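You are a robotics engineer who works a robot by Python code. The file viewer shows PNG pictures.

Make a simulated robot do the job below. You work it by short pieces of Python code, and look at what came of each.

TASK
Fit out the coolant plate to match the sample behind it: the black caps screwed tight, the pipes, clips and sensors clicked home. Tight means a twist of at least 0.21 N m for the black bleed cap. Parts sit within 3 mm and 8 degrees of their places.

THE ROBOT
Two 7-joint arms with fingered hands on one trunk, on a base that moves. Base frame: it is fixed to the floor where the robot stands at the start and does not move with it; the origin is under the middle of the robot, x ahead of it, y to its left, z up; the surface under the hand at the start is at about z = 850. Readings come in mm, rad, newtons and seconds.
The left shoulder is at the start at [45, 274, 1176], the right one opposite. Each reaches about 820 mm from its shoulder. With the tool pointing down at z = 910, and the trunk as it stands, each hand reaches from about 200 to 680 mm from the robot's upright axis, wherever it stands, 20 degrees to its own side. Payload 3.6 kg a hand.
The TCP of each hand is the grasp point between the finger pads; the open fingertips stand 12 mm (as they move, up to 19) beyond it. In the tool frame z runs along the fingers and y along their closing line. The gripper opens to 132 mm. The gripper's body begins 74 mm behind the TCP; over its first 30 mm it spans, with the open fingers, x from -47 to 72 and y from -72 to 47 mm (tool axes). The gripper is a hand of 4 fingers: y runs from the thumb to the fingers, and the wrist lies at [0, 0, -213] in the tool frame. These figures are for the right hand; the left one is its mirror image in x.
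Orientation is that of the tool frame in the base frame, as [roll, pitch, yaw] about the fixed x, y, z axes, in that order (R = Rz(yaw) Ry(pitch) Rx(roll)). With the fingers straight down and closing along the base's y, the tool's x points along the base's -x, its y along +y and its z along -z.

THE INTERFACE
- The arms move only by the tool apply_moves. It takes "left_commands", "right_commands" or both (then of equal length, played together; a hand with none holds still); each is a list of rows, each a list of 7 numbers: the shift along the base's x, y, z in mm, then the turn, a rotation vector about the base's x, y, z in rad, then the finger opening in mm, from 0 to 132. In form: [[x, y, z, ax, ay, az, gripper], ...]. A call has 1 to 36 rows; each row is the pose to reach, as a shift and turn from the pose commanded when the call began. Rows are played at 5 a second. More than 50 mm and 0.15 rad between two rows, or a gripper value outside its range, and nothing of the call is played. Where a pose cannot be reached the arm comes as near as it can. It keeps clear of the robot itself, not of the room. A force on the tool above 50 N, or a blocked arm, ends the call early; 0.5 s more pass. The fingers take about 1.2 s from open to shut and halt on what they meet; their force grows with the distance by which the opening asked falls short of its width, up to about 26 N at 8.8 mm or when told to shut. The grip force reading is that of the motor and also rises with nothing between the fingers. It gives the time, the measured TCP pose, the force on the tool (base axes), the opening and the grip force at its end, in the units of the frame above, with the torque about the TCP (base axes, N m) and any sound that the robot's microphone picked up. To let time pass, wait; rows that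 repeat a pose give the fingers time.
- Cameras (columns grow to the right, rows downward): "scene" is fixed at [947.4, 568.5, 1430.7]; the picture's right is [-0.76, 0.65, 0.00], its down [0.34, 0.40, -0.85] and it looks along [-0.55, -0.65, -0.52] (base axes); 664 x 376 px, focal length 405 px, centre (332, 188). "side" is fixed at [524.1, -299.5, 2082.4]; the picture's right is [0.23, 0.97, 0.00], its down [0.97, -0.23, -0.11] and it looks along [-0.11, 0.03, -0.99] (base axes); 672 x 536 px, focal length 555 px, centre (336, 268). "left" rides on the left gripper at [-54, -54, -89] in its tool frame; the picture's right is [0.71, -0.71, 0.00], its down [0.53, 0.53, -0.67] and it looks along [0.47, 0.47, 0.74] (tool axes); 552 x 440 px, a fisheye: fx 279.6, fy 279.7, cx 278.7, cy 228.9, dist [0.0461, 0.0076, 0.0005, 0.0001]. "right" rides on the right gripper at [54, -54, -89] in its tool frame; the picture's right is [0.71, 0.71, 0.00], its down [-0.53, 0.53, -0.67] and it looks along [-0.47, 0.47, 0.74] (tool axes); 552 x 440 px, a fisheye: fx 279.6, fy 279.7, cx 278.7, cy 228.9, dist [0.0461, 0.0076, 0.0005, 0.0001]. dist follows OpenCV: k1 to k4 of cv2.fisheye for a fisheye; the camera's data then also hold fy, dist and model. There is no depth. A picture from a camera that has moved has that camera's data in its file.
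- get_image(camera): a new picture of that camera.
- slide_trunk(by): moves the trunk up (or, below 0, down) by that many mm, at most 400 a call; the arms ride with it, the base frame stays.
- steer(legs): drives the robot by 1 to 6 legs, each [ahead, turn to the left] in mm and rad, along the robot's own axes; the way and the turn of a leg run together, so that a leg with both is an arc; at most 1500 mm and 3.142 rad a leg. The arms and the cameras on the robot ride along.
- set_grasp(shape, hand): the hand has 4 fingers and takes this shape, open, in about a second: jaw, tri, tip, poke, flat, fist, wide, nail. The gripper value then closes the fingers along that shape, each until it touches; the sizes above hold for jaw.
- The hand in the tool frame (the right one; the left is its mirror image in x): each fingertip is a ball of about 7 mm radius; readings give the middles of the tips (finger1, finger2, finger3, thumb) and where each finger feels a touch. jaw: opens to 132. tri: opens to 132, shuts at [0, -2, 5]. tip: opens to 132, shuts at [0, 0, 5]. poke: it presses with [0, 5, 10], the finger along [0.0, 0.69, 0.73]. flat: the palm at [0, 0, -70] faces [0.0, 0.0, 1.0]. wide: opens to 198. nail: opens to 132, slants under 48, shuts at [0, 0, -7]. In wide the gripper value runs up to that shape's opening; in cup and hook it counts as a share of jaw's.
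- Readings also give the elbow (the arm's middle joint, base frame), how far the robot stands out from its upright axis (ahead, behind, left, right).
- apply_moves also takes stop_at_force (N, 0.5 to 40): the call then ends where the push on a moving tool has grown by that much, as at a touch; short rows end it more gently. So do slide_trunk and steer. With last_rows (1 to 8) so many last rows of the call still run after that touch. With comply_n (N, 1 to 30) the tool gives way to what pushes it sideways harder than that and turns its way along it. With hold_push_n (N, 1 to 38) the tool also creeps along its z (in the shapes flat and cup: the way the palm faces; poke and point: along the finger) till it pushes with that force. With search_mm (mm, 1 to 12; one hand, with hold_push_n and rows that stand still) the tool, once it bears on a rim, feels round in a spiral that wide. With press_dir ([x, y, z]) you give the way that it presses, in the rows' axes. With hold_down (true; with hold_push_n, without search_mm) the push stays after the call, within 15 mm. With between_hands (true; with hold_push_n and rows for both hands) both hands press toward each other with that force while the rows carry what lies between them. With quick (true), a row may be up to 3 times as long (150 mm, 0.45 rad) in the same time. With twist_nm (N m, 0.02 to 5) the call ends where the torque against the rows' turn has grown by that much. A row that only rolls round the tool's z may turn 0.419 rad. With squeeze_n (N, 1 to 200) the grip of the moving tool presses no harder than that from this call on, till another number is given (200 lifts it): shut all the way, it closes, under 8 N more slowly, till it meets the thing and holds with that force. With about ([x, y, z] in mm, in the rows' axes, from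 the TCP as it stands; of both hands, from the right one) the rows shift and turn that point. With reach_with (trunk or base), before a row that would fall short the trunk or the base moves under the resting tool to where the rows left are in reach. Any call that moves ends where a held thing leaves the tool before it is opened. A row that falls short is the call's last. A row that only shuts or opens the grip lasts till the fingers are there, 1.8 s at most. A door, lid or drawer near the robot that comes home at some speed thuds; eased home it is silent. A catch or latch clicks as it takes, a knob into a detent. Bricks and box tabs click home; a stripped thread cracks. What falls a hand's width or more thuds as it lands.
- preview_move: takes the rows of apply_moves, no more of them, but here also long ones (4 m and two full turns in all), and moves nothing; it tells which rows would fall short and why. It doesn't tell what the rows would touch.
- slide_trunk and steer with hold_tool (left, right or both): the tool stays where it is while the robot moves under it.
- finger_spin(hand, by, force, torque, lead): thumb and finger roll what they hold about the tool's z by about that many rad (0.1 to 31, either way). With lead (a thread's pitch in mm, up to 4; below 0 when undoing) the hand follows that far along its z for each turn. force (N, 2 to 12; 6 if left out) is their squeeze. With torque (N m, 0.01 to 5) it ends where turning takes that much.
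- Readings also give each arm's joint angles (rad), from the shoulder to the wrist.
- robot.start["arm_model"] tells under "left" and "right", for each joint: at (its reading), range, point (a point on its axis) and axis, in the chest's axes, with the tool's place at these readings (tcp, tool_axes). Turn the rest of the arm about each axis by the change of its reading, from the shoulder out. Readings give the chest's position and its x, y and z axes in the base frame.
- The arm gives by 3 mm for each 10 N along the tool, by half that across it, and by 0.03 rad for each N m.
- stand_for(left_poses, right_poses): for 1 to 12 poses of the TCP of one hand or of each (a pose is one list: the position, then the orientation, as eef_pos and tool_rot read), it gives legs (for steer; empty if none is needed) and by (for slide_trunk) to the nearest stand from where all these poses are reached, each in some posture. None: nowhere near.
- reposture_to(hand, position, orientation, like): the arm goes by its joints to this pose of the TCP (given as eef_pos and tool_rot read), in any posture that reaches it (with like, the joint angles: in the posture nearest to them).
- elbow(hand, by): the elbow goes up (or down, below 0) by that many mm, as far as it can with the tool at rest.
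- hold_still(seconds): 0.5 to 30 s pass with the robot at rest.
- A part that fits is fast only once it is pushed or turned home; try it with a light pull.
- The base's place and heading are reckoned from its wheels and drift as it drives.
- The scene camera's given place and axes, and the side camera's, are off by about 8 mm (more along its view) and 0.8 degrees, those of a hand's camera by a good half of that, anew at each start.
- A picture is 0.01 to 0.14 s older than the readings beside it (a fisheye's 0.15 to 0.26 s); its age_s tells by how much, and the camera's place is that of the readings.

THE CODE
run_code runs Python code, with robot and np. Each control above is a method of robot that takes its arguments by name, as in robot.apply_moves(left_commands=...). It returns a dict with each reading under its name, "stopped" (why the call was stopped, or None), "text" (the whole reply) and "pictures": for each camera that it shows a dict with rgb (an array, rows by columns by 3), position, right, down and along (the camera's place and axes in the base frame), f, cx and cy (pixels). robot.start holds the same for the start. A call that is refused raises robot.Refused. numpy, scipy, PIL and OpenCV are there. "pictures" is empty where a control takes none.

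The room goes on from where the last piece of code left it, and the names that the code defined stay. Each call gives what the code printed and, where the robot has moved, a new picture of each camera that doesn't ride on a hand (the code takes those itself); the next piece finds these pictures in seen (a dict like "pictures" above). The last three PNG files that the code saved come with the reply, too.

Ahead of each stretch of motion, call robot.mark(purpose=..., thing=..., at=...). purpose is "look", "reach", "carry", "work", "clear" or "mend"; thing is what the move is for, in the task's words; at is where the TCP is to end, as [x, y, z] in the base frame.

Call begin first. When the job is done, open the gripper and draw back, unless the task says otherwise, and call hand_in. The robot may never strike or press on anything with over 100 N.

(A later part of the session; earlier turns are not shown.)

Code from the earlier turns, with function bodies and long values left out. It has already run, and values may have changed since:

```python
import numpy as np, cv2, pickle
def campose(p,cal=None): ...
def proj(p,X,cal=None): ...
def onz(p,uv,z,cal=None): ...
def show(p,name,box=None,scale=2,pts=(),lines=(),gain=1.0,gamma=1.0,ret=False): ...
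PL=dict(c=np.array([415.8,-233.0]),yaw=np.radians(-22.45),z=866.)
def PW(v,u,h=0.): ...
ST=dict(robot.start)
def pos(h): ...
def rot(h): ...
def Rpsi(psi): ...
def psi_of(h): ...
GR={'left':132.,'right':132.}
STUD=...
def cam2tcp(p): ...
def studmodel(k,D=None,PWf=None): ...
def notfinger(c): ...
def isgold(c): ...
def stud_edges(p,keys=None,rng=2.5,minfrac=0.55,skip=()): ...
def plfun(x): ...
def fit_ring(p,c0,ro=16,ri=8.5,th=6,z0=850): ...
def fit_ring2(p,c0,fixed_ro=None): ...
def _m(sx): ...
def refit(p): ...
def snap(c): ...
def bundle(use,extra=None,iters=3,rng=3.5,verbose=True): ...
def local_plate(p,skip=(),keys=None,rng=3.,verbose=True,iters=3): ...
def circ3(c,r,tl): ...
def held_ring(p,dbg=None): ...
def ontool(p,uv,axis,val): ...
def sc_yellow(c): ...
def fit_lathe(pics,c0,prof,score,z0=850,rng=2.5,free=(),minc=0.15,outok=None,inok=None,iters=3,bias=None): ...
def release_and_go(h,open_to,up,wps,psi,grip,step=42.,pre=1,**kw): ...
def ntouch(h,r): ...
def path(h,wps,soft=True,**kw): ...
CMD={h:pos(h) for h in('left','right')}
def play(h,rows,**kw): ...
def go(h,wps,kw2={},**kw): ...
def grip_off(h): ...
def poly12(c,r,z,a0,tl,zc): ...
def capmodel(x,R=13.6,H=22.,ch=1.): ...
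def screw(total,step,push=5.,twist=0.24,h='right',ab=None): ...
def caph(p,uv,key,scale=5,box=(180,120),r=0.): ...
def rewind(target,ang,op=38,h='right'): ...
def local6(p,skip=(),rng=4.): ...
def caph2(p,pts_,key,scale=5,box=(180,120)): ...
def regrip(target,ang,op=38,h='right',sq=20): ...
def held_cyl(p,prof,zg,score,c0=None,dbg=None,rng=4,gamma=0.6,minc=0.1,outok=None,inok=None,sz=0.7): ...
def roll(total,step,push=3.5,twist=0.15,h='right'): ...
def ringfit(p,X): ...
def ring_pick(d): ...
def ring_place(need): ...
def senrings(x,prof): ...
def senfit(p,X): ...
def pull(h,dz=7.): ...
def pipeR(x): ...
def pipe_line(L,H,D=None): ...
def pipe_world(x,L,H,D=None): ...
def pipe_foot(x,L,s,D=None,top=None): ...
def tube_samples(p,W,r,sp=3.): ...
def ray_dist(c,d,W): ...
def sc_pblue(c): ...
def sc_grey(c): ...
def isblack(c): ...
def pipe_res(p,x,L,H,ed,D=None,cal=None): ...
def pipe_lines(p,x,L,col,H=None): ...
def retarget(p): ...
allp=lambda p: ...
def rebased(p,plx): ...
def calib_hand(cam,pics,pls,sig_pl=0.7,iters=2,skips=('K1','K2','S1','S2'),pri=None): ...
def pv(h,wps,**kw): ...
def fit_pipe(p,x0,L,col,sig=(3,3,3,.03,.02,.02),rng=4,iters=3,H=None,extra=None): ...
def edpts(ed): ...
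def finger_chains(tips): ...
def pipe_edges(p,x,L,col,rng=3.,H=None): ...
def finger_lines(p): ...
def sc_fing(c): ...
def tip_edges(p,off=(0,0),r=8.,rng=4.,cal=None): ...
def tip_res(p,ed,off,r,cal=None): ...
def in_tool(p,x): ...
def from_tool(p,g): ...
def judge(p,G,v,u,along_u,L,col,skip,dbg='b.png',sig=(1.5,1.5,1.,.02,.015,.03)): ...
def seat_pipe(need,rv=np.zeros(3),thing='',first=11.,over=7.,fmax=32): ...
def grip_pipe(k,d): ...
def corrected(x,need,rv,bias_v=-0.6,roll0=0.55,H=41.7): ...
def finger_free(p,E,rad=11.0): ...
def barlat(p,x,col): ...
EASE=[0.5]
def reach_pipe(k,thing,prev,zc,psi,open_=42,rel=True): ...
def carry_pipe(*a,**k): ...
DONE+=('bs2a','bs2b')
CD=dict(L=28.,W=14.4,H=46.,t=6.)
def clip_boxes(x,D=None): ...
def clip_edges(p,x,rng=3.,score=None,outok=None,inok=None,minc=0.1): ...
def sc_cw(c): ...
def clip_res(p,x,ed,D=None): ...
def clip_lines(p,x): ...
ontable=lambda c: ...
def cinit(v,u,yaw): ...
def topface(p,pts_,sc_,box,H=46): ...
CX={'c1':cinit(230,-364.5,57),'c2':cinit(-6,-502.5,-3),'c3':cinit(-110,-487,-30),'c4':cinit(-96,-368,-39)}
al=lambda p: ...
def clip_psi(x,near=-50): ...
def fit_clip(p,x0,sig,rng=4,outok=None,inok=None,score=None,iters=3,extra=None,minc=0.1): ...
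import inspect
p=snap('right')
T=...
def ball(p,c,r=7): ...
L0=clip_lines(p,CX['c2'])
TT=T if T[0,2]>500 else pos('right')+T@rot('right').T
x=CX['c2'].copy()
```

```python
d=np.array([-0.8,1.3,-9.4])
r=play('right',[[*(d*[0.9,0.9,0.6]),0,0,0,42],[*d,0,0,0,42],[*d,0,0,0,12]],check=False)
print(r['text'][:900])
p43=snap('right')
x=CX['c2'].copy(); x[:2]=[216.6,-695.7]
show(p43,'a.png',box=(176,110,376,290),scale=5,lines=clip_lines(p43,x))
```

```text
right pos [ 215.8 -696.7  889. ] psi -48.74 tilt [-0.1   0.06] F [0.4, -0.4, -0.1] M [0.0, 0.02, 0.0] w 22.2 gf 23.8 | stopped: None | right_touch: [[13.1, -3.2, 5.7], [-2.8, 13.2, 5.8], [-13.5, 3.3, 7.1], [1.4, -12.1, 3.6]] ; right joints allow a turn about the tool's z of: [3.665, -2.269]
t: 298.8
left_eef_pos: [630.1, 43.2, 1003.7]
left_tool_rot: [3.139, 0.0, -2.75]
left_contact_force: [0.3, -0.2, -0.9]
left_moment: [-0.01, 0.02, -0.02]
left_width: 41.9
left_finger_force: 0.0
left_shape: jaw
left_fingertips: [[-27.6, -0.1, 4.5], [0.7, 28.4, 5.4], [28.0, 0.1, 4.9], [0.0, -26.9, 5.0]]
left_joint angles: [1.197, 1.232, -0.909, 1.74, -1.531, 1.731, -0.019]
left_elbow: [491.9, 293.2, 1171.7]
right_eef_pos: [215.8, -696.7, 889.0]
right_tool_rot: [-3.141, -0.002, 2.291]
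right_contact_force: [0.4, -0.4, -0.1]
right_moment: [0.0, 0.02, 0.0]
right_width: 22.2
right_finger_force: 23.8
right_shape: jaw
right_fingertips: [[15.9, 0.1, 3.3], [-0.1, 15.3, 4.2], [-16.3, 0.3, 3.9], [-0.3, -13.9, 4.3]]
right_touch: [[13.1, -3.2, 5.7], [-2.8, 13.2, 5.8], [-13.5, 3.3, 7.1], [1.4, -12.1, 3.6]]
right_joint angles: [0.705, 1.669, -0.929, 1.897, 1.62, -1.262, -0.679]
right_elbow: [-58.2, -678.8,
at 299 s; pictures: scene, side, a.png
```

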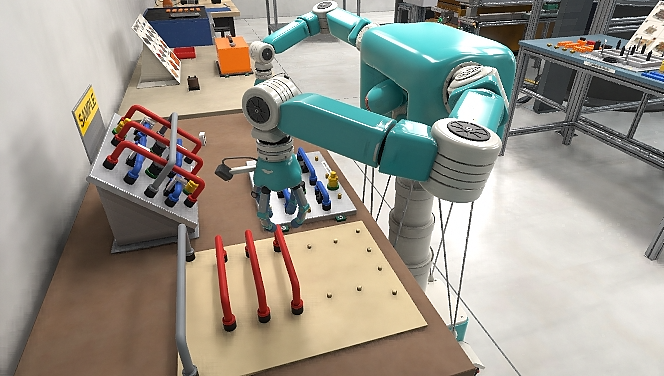

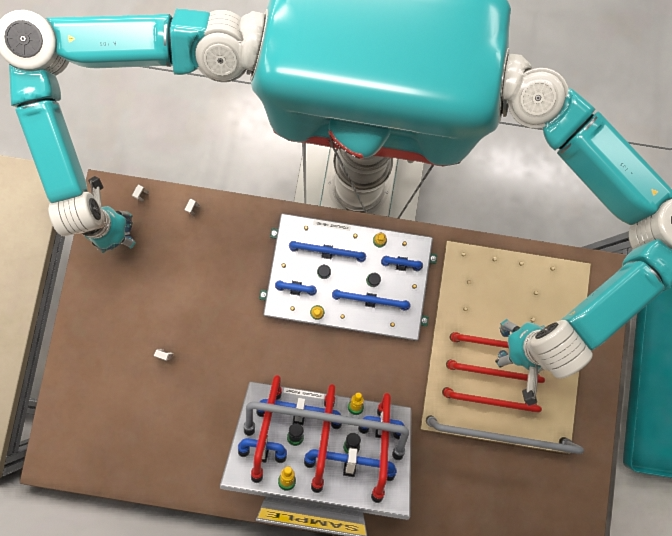

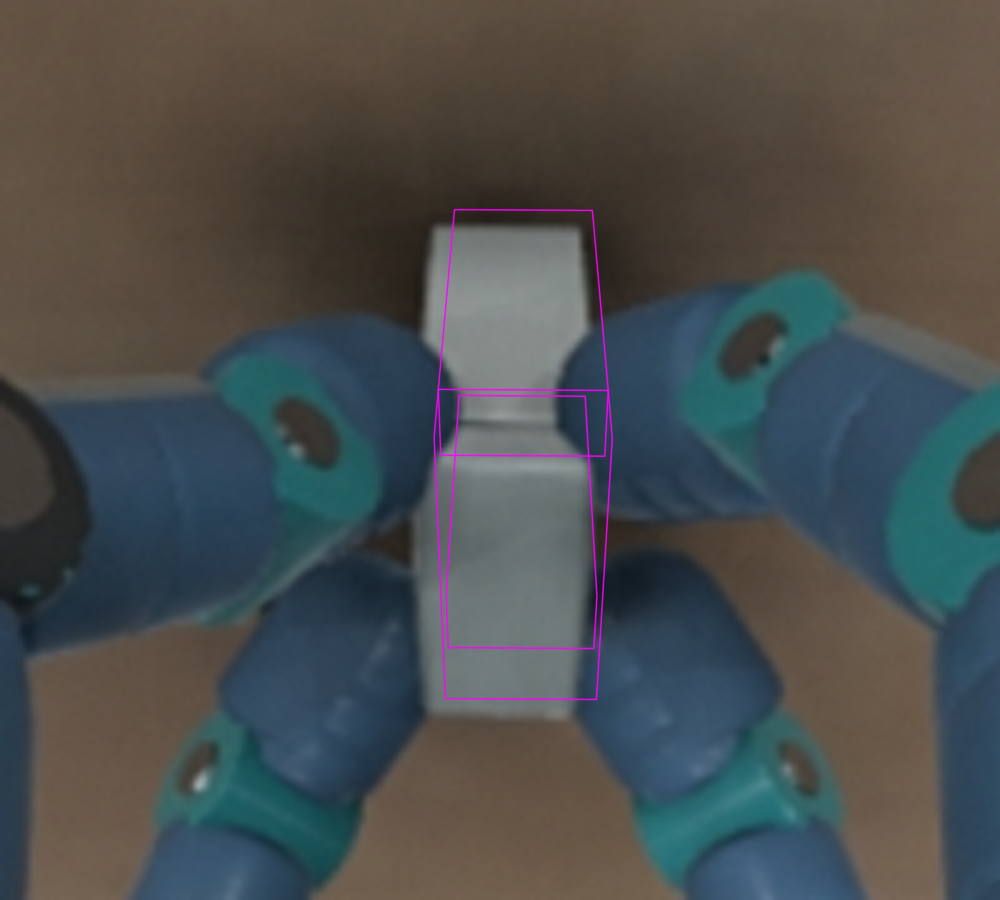

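```python
p43=snap('right')
def px(u,v,box=(176,110),s=5): return np.array([box[0]+u/s-0.5,box[1]+v/s-0.5])
im=p43['rgb'].astype(float).mean(2)
print(np.round(im[150:160,268:286].mean(1)), np.round(im[188:208,273:281].mean(1)), np.round(im[248:258,268:286].mean(1)))
for nm,uv,zs in [('near bottom L',px(432,226),[850]),('near bottom R',px(582,226),[850]),('near top',px(507,462),[886,887,888]),('leg top',px(507,424),[880,882,884]),('far top L',px(425,716),[886,887,888]),('far top R',px(577,716),[886,887,888])]:
    for z in zs:
        X=onz(p43,uv,z); X=np.array(X).ravel(); q=p43['T'].T@(X-p43['tcp']); print(nm,z,X.round(1),'along',((q[0]-q[1])/2**.5).round(2),'across',((q[0]+q[1])/2**.5).round(2),'z',q[2].round(1))
print(p43['tcp'])
print(clip_boxes(np.zeros(6)))
```

```text
[ 42.  40.  39.  36.  45.  85. 114. 124. 126. 127.] [140. 139. 139. 138. 145. 148. 115. 108. 119. 127. 126. 125. 126. 137.
 148. 152. 141. 130. 124. 122.] [124. 123. 123. 121. 112.  96.  81.  80.  81.  81.]
near bottom L 850 [ 203.5 -703.9  850. ] along 11.7 across -8.0 z 39.0
near bottom R 850 [ 204.4 -689.1  850. ] along 11.78 across 6.79 z 39.0
near top 886 [ 206.3 -696.3  886. ] along 9.5 across -0.21 z 3.0
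near top 887 [ 205.6 -696.2  887. ] along 10.25 across -0.2 z 2.0
near top 888 [ 204.8 -696.2  888. ] along 11.0 across -0.19 z 1.0
leg top 880 [ 206.9 -696.4  880. ] along 8.92 across -0.27 z 9.0
leg top 882 [ 205.5 -696.3  882. ] along 10.33 across -0.25 z 7.0
leg top 884 [ 204.1 -696.2  884. ] along 11.75 across -0.23 z 5.0
far top L 886 [ 235.2 -705.8  886. ] along -19.92 across -7.86 z 3.0
far top L 887 [ 234.1 -705.7  887. ] along -18.83 across -7.76 z 2.0
far top L 888 [ 233.  -705.5  888. ] along -17.75 across -7.66 z 1.0
far top R 886 [ 235.9 -691.7  886. ] along -19.78 across 6.28 z 3.0
far top R 887 [ 234.9 -691.7  887. ] along -18.7 across 6.22 z 2.0
far top R 888 [ 233.8 -691.7  888. ] along -17.62 across 6.16 z 1.0
[ 215.8 -696.7  889. ]
[array([[-14.31560787,  -6.74949256,   0.        ],
       [-14.31560787,  -6.74949256,  31.84258645],
       [-14.31560787,   6.74949256,   0.        ],
       [-14.31560787,   6.74949256,  31.84258645],
       [ -7.79814161,  -6.74949256,   0.        ],
       [ -7.79814161,  -6.74949256,  31.84258645],
       [ -7.79814161,   6.74949256,   0.        ],
       [ -7.79814161,   6.74949256,  31.84258645]]), array([[ 7.79814161, -6.74949256,  0.        ],
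       [ 7.79814161, -6.74949256, 31.84258645],
       [ 7.79814161,  6.74949256,  0.        ],
       [ 7.79814161,  6.74949256, 31.84258645],
       [14.31560787, -6.74949256,  0.        ],
       [14.31560787, -6.74949256, 31.84258645],
       [14.31560787,  6.74949256,  0.        ],
       [14.31560787,  6.74949256, 31.84258645]]), array([[-14.31560787,  -6.74949256,  31.84258645],
       [-14.31560787,  -6.74949256,  38.36005272],
       [-14.31560787,   6.74949256,  31.84258645],
       [-14.31560787,   6.74949256,  38.36005272],
       [ 14.31560787,  -6.74949256,  31.84258645],
       [ 14.31560787,  -6.74949256,  38.36005272],
       [ 14.31560787,   6.74949256,  31.84258645],
       [ 14.31560787,   6.74949256,  38.36005272]])]
at 299 s; pictures: none, as the robot has not moved
```

```python
AL=np.array([1,-1,0])/2**.5; AC=np.array([1,1,0])/2**.5
CS={'C1':(-45,-55),'C2':(-45,110),'C3':(45,-110),'C4':(45,55)}
psiC=np.degrees(PL['yaw'])-45
print(psiC)
def carry_clip(k,off,thing,zc=972,zh=954,psi=None,via=[],prev=False):
    psi=psiC if psi is None else psi
    o=Rpsi(psi)@off; c=PW(*CS[k]); tg=np.r_[c[:2]-o[:2],zh]; p=pos('right')
    wps=[[p[0],p[1],zc]]+via+[[tg[0],tg[1],zc],tg]
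    if prev: return pv('right',wps,psi=psi,turn=(0.2,0.85),step=45)
    robot.mark(purpose='carry',thing=thing,at=[tg[0],tg[1],916.])
    EASE[0]=0.
    try: return go('right',wps,psi=psi,turn=(0.2,0.85),step=45)
    finally: EASE[0]=0.5
off=-2.4*AL-0.6*AC+[0,0,39]
print(Rpsi(psiC)@AL, PW(1,0)-PW(0,0))
carry_clip('C1',off,'',prev=True)
carry_clip('C2',off,'',prev=True)
```

```text
-67.36228998289786
[-0.92479664  0.38046179  0.        ] [ 0.92479664 -0.38046179  0.        ]
at 299 s; pictures: scene, side
```

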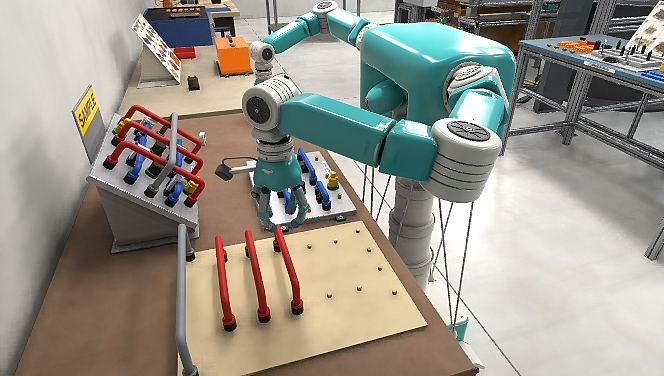

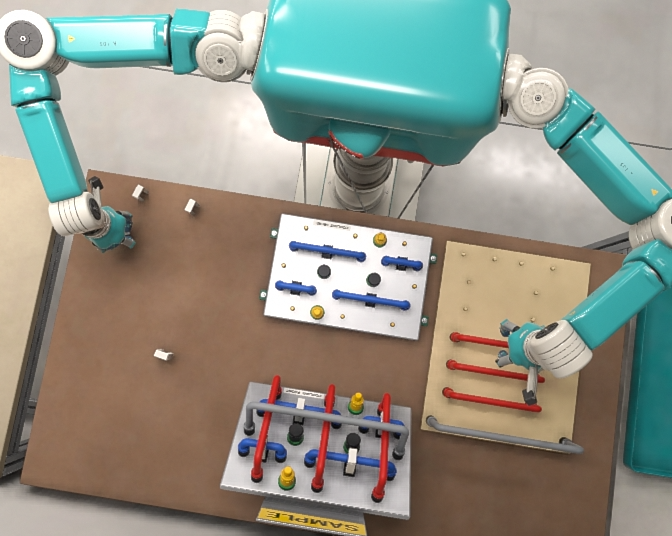

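```python
print(carry_clip('C1',off,'',prev=True))
print(carry_clip('C2',off,'',prev=True))
```

```text
every row is in reach
every row is in reach
at 299 s; pictures: scene, side
```

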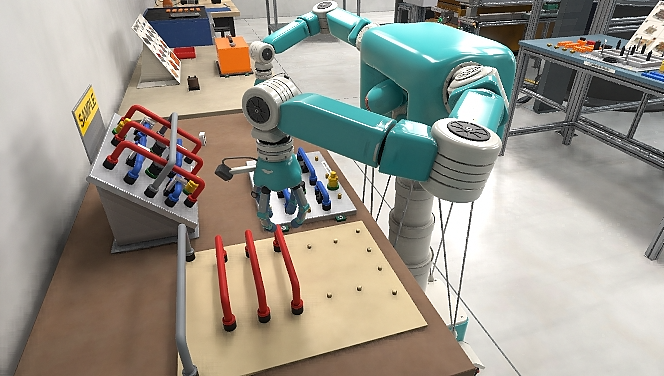

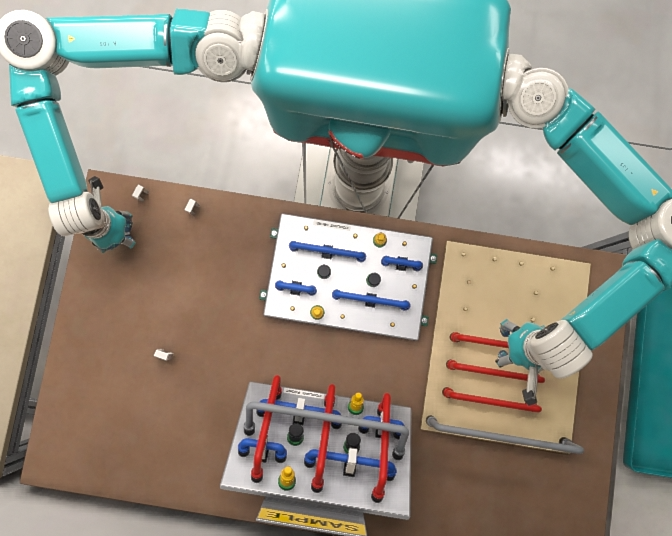

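```python
r=carry_clip('C1',off,'first clip')
p44=snap('right')
show(p44,'a.png',scale=2)
show(p44,'b.png',box=(176,110,376,290),scale=5)
```

```text
right pos [ 349.4 -264.3  954.4] psi -67.18 tilt [ 0.29 -0.  ] F [-0.6, -0.1, 0.2] M [-0.03, -0.04, 0.03] w 22.8 gf 23.9 | stopped: None | right_touch: [[13.7, -2.9, 6.0], [-3.1, 12.2, 7.7], [-13.5, 3.2, 8.1], [1.5, -11.5, 2.9]] ; right joints allow a turn about the tool's z of: [2.094, -3.84]
at 303 s; pictures: scene, side, a.png, b.png
```

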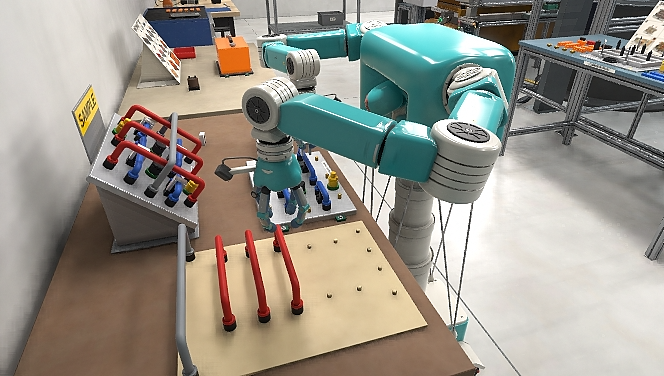

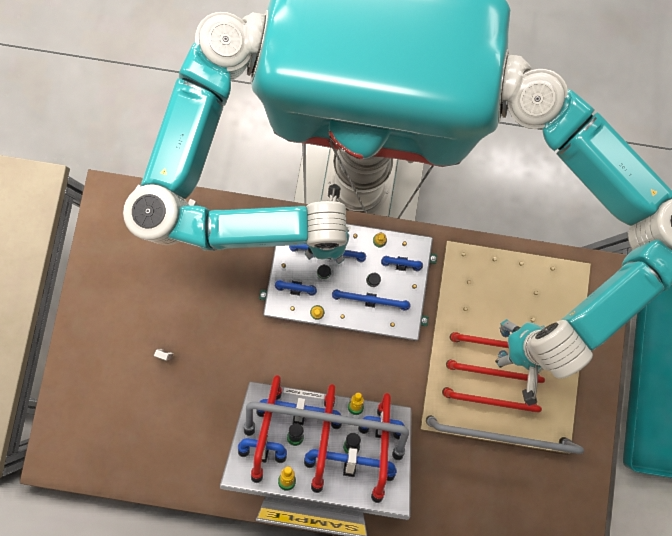

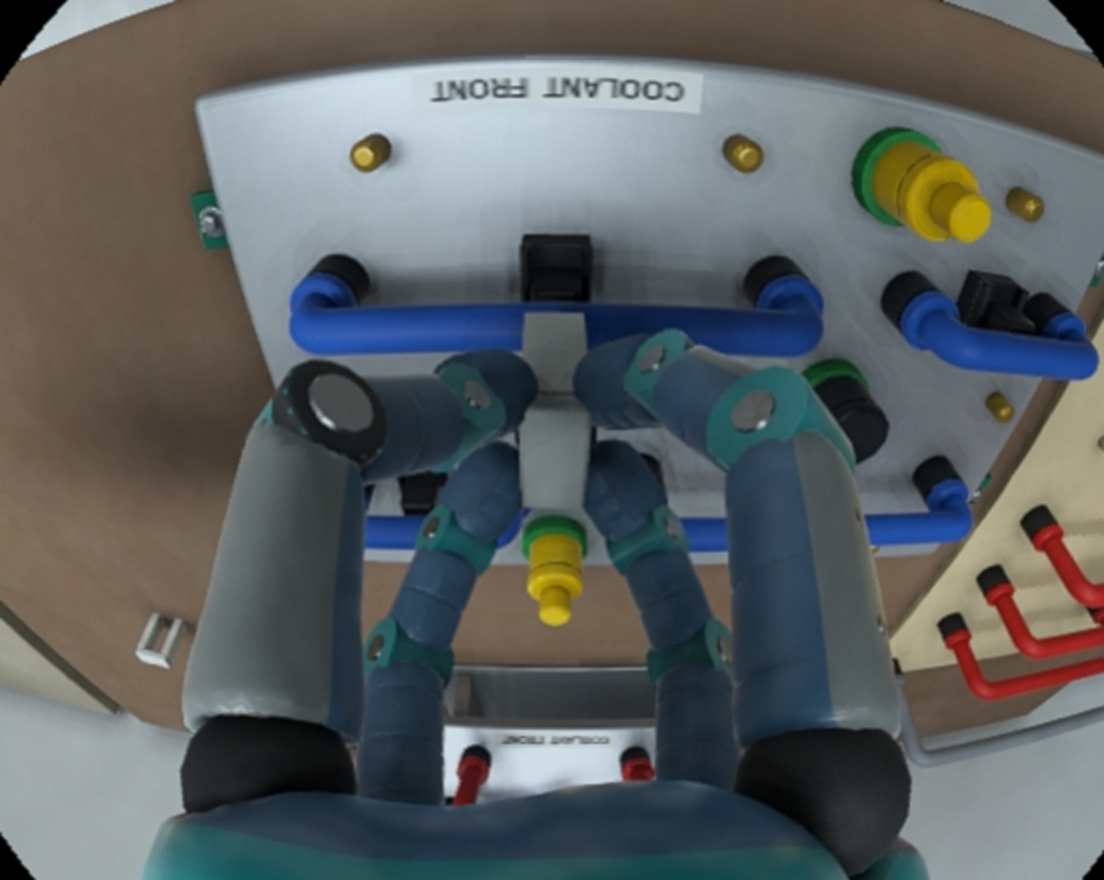

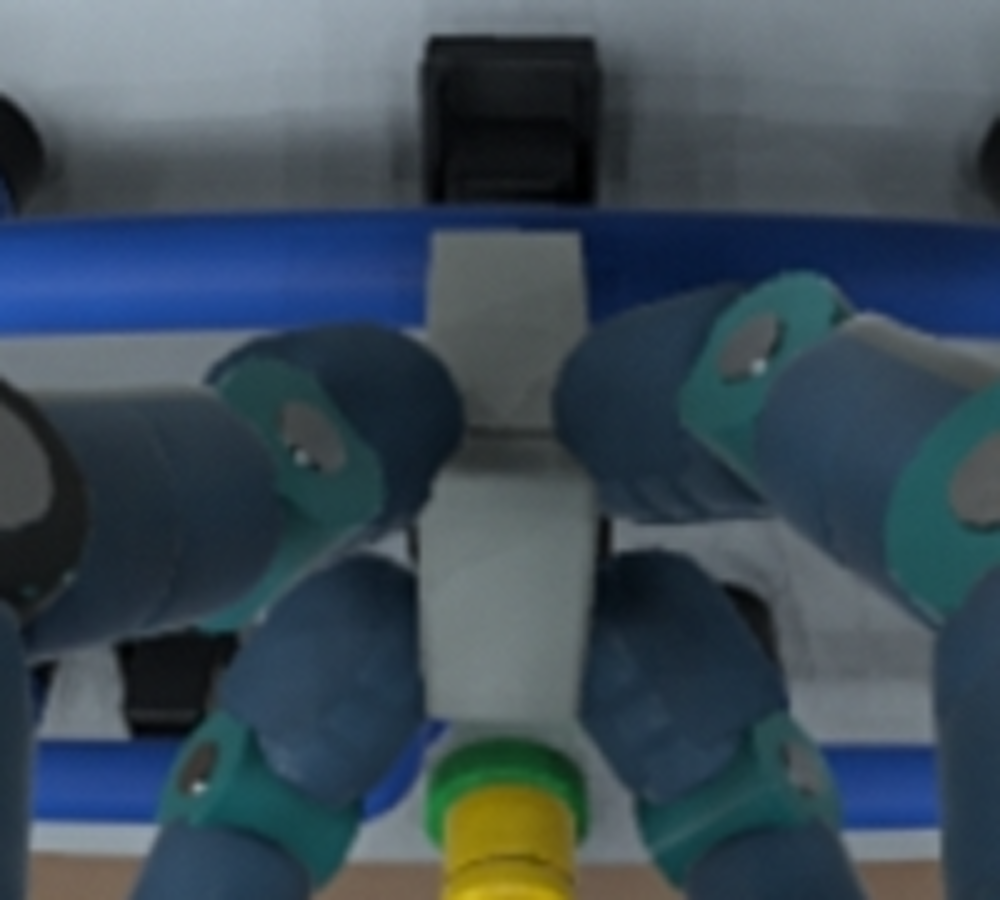

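```python
print(list(STUD), DONE)
BLUE=[k for k in STUD if k[0]=='b']
xp=local_plate(p44,skip=('K1','K2','S1','S2')+tuple(BLUE),rng=5); f=plfun(xp); print(xp)
def boxlines(p,f,v0,v1,u0,u1,h0,h1,col):
    P=np.array([f(v,u,h) for v in (v0,v1) for u in (u0,u1) for h in (h0,h1)])
    E=[(0,1),(2,3),(4,5),(6,7),(0,2),(1,3),(4,6),(5,7),(0,4),(1,5),(2,6),(3,7)]
    return [(proj(p,np.linspace(P[a],P[b],4)),col) for a,b in E]
def seatlines(p,f,k):
    v,u=CS[k]
    return boxlines(p,f,v-15,v+15,u-11,u+11,0,12,(0,255,0))+boxlines(p,f,v-7.5,v+7.5,u-7,u+7,0,29,(255,255,0))
def clip_in_hand(p,nbL,nbR,ftL,ftR,zb=39.,H=39.):
    # corners picked in the picture -> tool frame
    C=campose(p)[0]; out=[]
    for uv,zt in ((nbL,zb),(nbR,zb),(ftL,zb-H),(ftR,zb-H)):
        X=np.array(onz(p,uv,850.)).ravel(); c=p['T'].T@(C-p['tcp']); d=p['T'].T@(X-C); q=c+d*(zt-c[2])/d[2]; out.append([q@AL,q@AC])
    return np.array(out)
print(clip_in_hand(p43,px(432,226),px(582,226),px(425,716),px(577,716)).round(2))
print(clip_in_hand(p44,px(433,231),px(582,231),px(427,722),px(579,722)).round(2))
show(p44,'b.png',box=(226,105,326,195),scale=10,lines=seatlines(p44,f,'C1'),gamma=0.5)
show(p44,'a.png',box=(226,105,326,195),scale=10,gamma=0.5)
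```

```text
['K1', 'K2', 'S1', 'S2', 'bl1a', 'bl1b', 'bl2a', 'bl2b', 'bs1a', 'bs1b', 'bs2a', 'bs2b', 'ga', 'gb', 'r1f', 'r1n', 'r2f', 'r2n', 'r3f', 'r3n'] ('bl2a', 'bl2b', 'bl1a', 'bl1b', 'bs2a', 'bs2b')
studs ['gb', 'r1n', 'r2n', 'r3n'] shift [-1.48  2.12 -0.62] yaw 0.26 rms 0.16
[ 4.12776779e+02 -2.31139152e+02 -3.85833754e-01  8.65443281e+02]
[[ 11.71  -8.  ]
 [ 11.79   6.79]
 [-16.71  -7.57]
 [-16.56   6.1 ]]
[[ 11.15  -7.92]
 [ 11.23   6.81]
 [-17.51  -7.42]
 [-17.36   6.3 ]]
at 303 s; pictures: b.png, a.png
```

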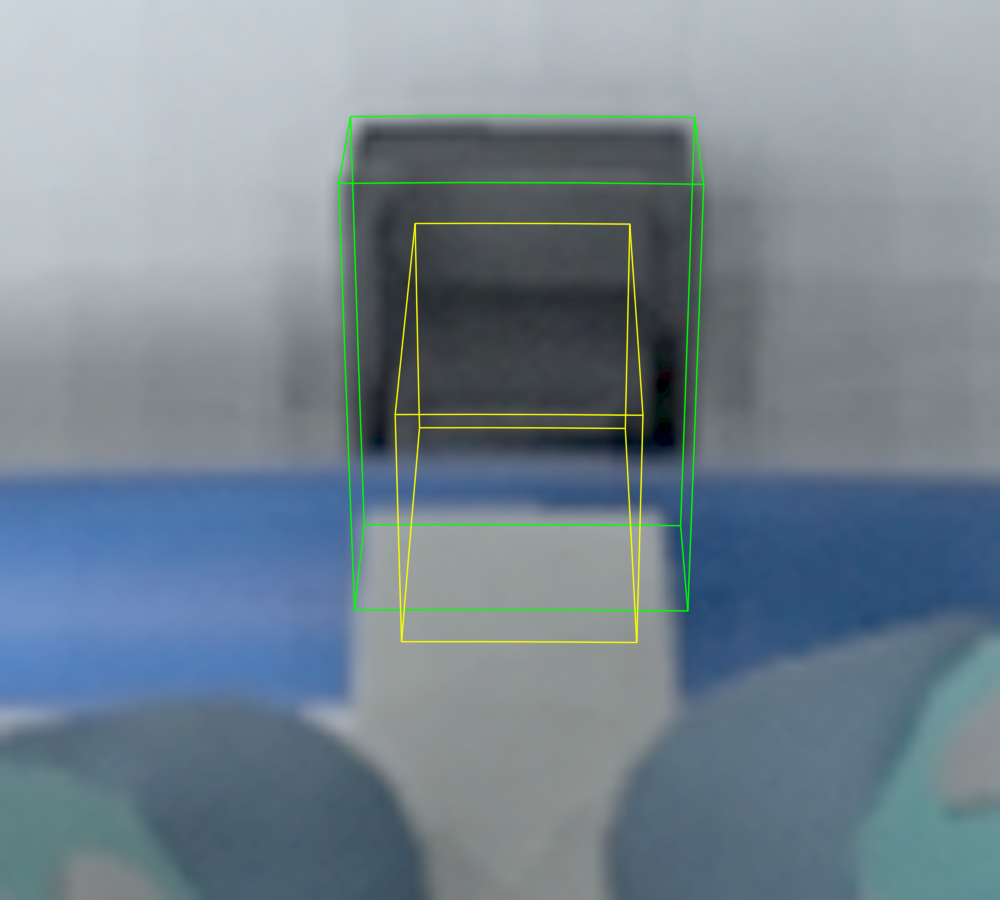

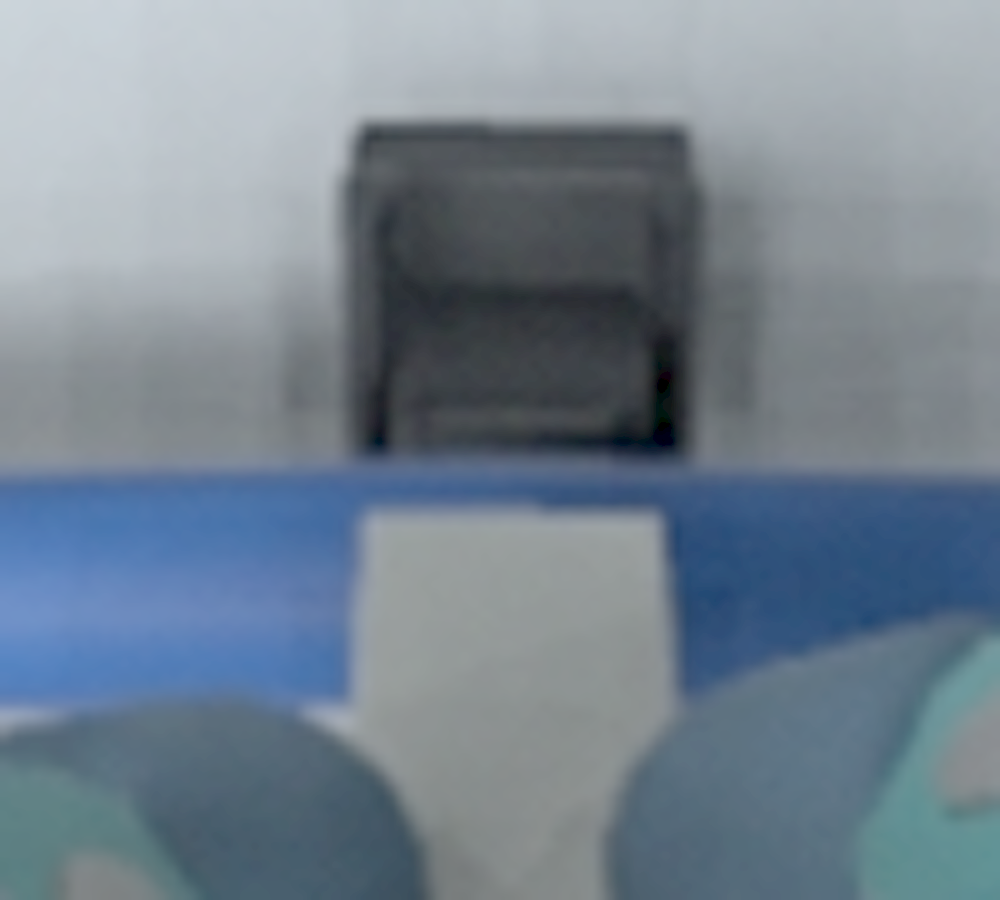

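```python
def clip_need(p,xp,k,al,ac,zb=39.,yaw_in=0.):
    f=plfun(xp); c=p['tcp']+p['T']@(al*AL+ac*AC+[0,0,zb]); tg=f(*CS[k],10.)
    ax=-p['T']@AL; ya=np.arctan2(ax[1],ax[0])+yaw_in
    zt=-p['T'][:,2]; rv=np.cross(zt,[0,0,1.]); rv[2]=xp[2]-ya
    n=tg-c; n2=n-np.cross(rv,c-p['tcp'])
    print('need',n.round(2),'with turn',n2.round(2),'turn deg',np.degrees(rv).round(2)); return n,n2,rv
n,n2,rv=clip_need(p44,xp,'C1',-3.1,-0.55)
robot.mark(purpose='work',thing='first clip',at=list(pos('right')+n))
g=GR['right']
zs=[1.5,4.5,9,14,19,24,29,32]
r=play('right',[[n[0],n[1],-z,0,0,0,g] for z in zs],stop_at_force=6,check=False)
p45=snap('right')
show(p45,'a.png',box=(176,110,376,290),scale=5,gamma=0.6)
```

```text
need [ -1.87   0.82 -39.97] with turn [ -1.68   0.82 -39.96] turn deg [0.   0.29 0.08]
right pos [ 348.7 -265.   921.5] psi -67.18 tilt [0.39 0.04] F [1.1, -0.7, -0.2] M [-0.02, -0.02, 0.02] w 22.8 gf 24.0 | stopped: None | right_touch: [[12.8, -2.8, 4.4], [-3.7, 13.3, 6.7], [-12.8, 2.7, 7.8], [1.4, -11.8, 3.0]] ; right joints allow a turn about the tool's z of: [2.094, -3.84]
at 305 s; pictures: scene, side, a.png
```

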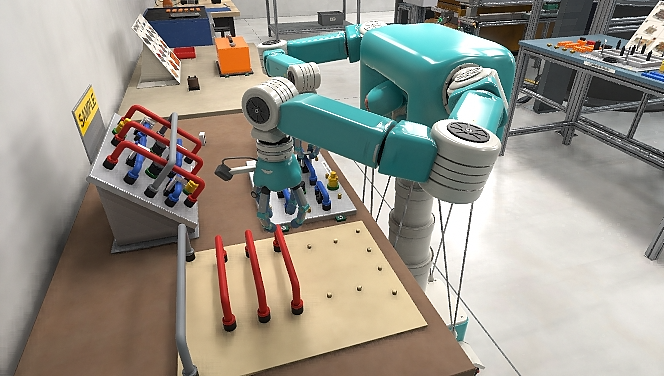

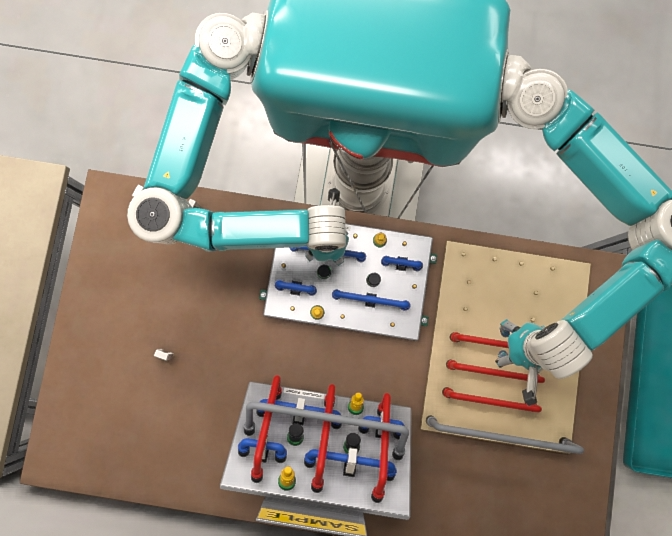

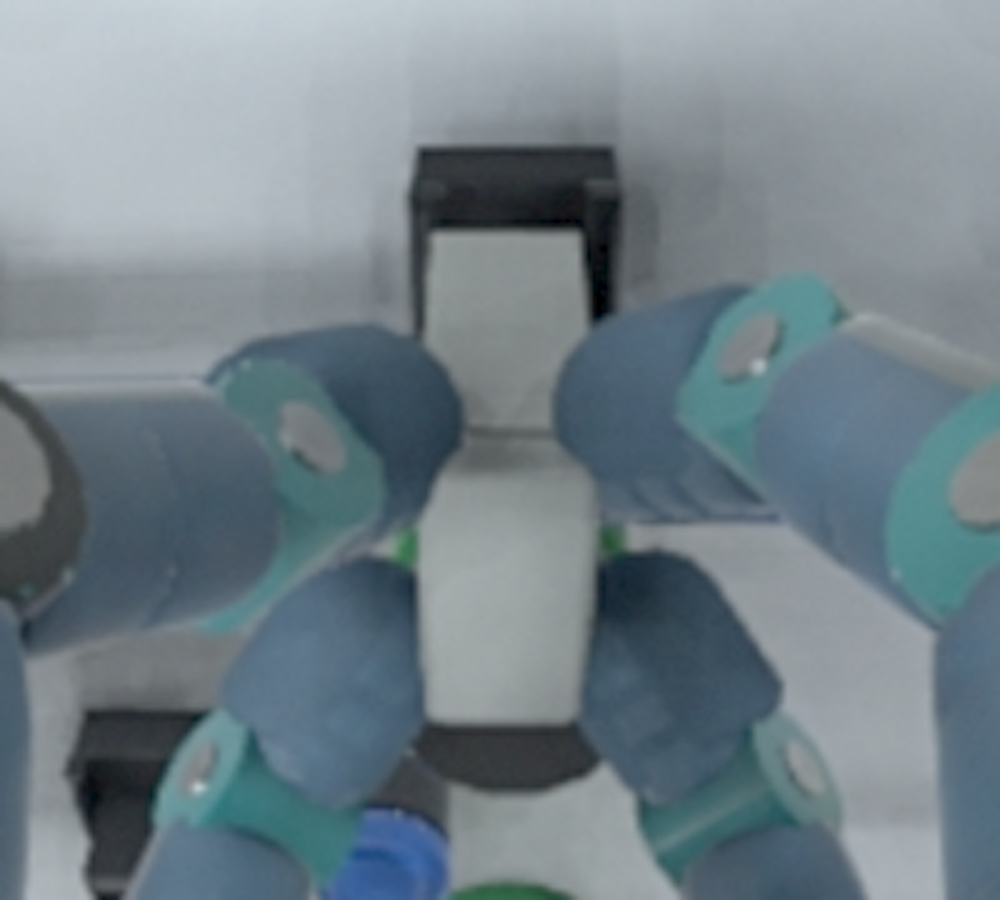

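```python
U=PW(0,1)-PW(0,0); V=PW(1,0)-PW(0,0)
d=U*1.0
r=play('right',[[d[0],d[1],-z,0,0,0,g] for z in (1,2.5,4,5.5,7,8.5,10,11.5,13,14)],stop_at_force=22,check=False)
print(r.get('heard'), ST['right_fingertips'], CMD['right'])
p46=snap('right')
show(p46,'a.png',box=(176,110,376,290),scale=5,gamma=0.6)
```

```text
right pos [ 350.9 -262.8  918.9] psi -67.64 tilt [0.8  0.39] F [4.0, -0.8, 20.1] M [0.09, -0.13, 0.0] w 23.3 gf 23.9 | stopped: None | right_touch: [[12.8, -2.8, 6.4], [-0.8, 12.9, 9.5], [-13.9, 1.9, 8.7], [2.1, -11.6, 3.5]] ; right joints allow a turn about the tool's z of: [2.094, -3.84]
None [[15.3, 0.2, 3.9], [-0.1, 15.3, 4.2], [-16.3, 0.3, 3.9], [0.3, -13.3, 2.7]] [ 348.98333409 -263.33376317  909.4148    ]
at 307 s; pictures: scene, side, a.png
```

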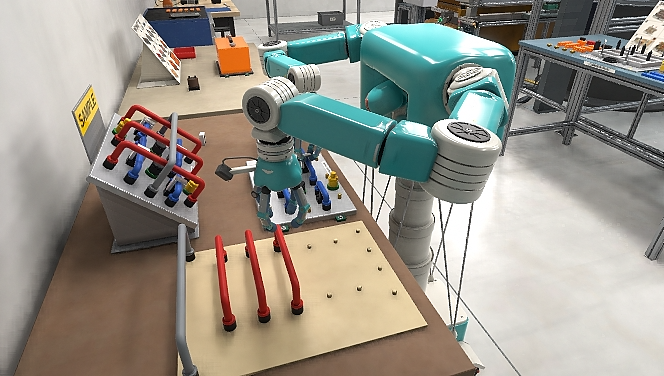

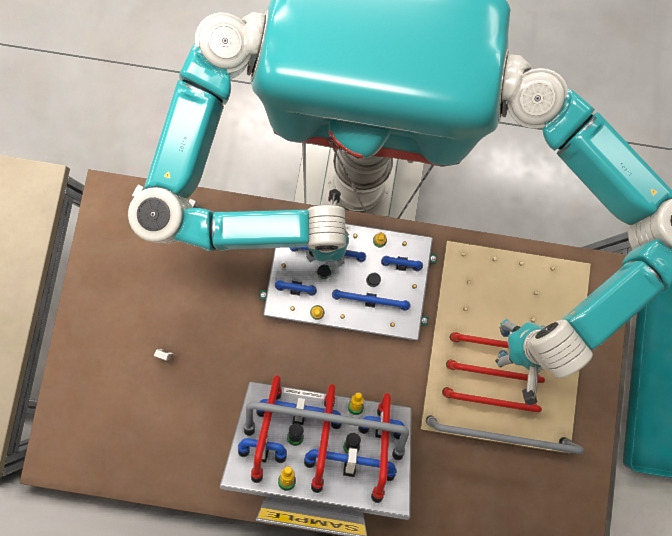

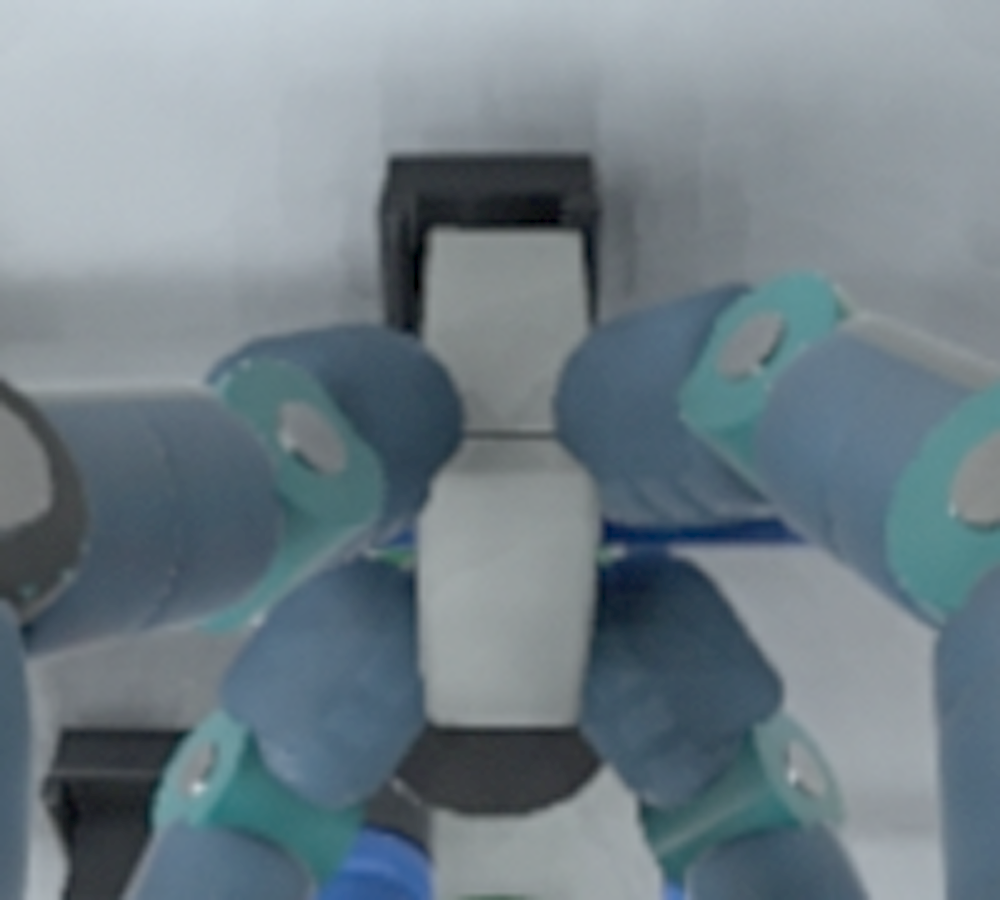

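```python
robot.mark(purpose='mend',thing='first clip',at=[349.0,-264.2,915.])
d=-U*0.4
r=play('right',[[d[0]*a,d[1]*a,z,0,0,0,g] for a,z in ((0,4),(0.5,8),(1,10.5),(1,10.5))],check=False)
p47=snap('right')
show(p47,'a.png',box=(226,125,326,215),scale=10,gamma=0.5)
print(CMD['right'])
```

```text
right pos [ 349.3 -264.9  919.2] psi -67.59 tilt [ 0.18 -0.05] F [3.9, -0.8, -0.7] M [-0.01, -0.13, 0.04] w 22.9 gf 24.3 | stopped: None | right_touch: [[13.5, -2.7, 5.1], [-3.2, 12.5, 7.1], [-12.9, 2.7, 7.4], [1.7, -12.4, 2.9]] ; right joints allow a turn about the tool's z of: [2.094, -3.84]
[ 348.79630456 -264.02657728  919.76336   ]
at 308 s; pictures: scene, side, a.png
```

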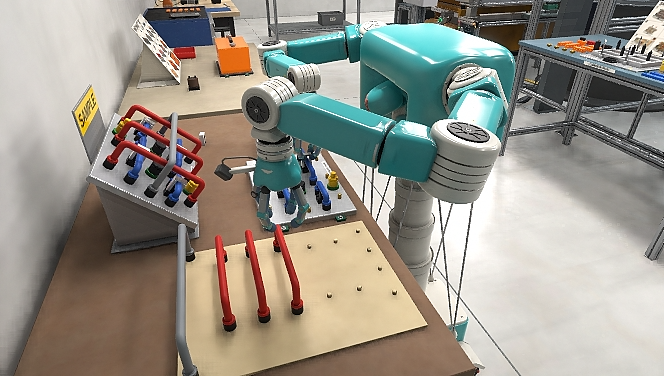

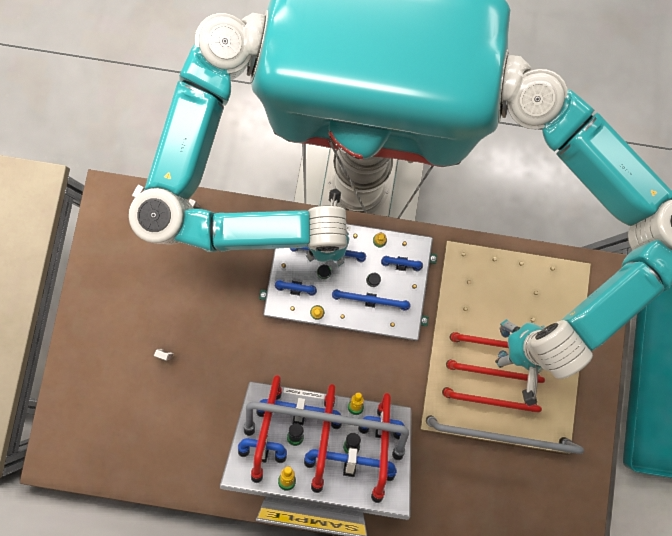

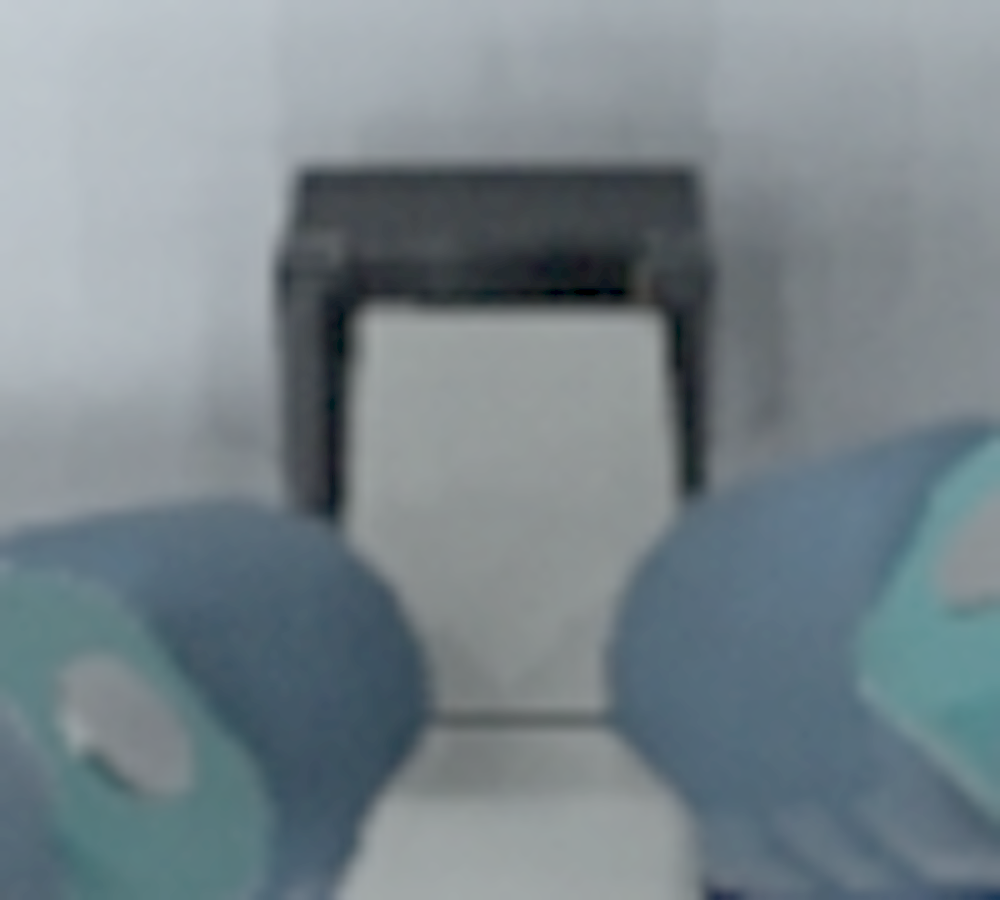

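```python
d=-U*0.75+V*0.6
r=play('right',[[d[0],d[1],-z,0,0,0,g] for z in (0,0.8,1.8,2.8,3.8,4.8)],stop_at_force=5,check=False)
p48=snap('right')
show(p48,'a.png',box=(226,125,326,215),scale=10,gamma=0.5)
print(CMD['right'],r.get('heard'))
```

```text
right pos [ 349.2 -265.3  919. ] psi -67.41 tilt [ 0.44 -0.07] F [2.4, 0.3, 2.2] M [0.02, -0.08, 0.03] w 22.9 gf 23.8 | stopped: stopped in row 5 (right hand): the force on the tool changed by as much as was asked; the commanded pose now lies on the row's line, as far along as the tool got | right_touch: [[12.9, -3.2, 5.0], [-1.8, 12.9, 7.5], [-12.6, 3.1, 7.9], [1.3, -12.1, 2.3]] ; right joints allow a turn about the tool's z of: [2.094, -3.84] ; stopped in row 5 (right hand): the force on the tool changed by as much as was asked; the commanded pose now lies on the row's line, as far along as the tool got
[ 348.84  -265.345  918.34 ] None
at 310 s; pictures: scene, side, a.png
```

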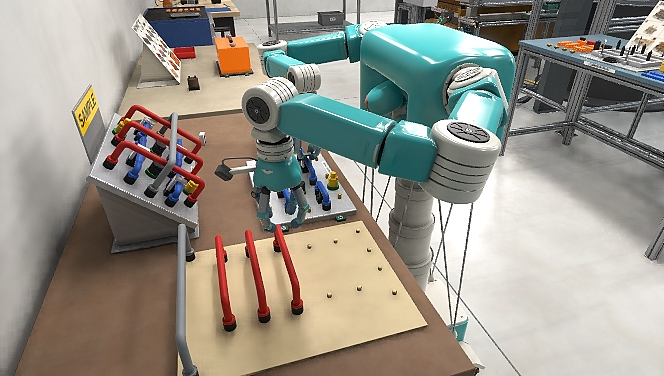

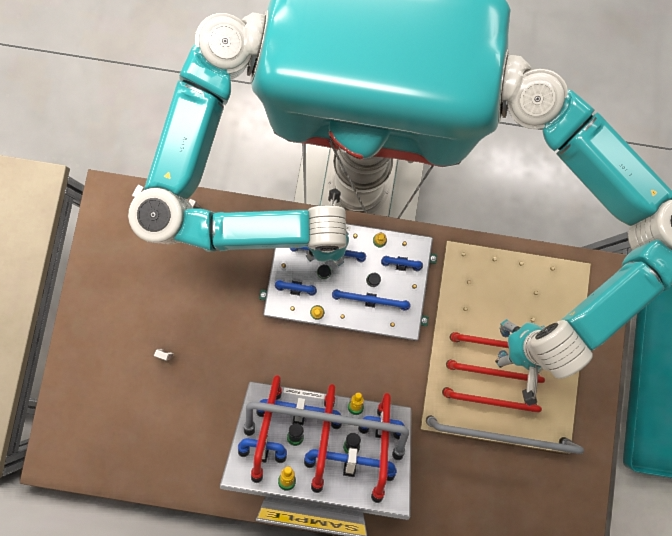

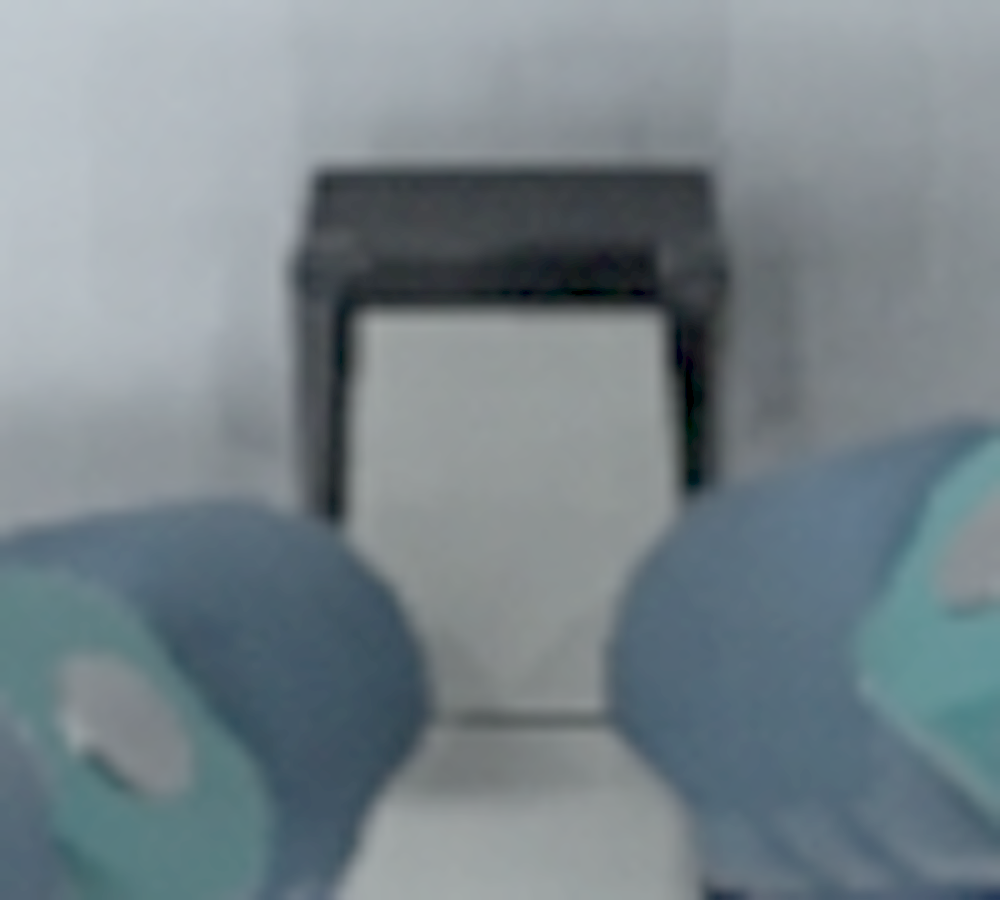

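```python
robot.mark(purpose='work',thing='first clip',at=[349.2,-265.3,914.])
d=-U*0.6
r=play('right',[[d[0]*z/10,d[1]*z/10,-z,0,0,0,g] for z in (1.5,3,4.5,6,7.5,9,10,10)],stop_at_force=26,check=False)
print(r.get('heard'), ST['right_fingertips'], CMD['right'], r.get('right_mean force'))
p49=snap('right')
show(p49,'a.png',box=(176,110,376,290),scale=5,gamma=0.6)
```

```text
right pos [ 349.6 -265.5  917. ] psi -67.53 tilt [0.74 0.24] F [4.4, -1.3, 20.5] M [0.13, -0.11, -0.03] w 23.0 gf 24.0 | stopped: None | right_touch: [[12.5, -3.1, 6.7], [-1.3, 12.6, 9.2], [-13.8, 2.4, 9.1], [2.1, -12.0, 3.4]] ; right joints allow a turn about the tool's z of: [2.094, -3.84]
None [[15.3, 0.2, 3.9], [-0.1, 15.3, 4.2], [-16.3, 0.3, 3.9], [0.3, -13.3, 2.7]] [ 348.71020605 -265.72141459  909.093     ] None
at 312 s; pictures: scene, side, a.png
```

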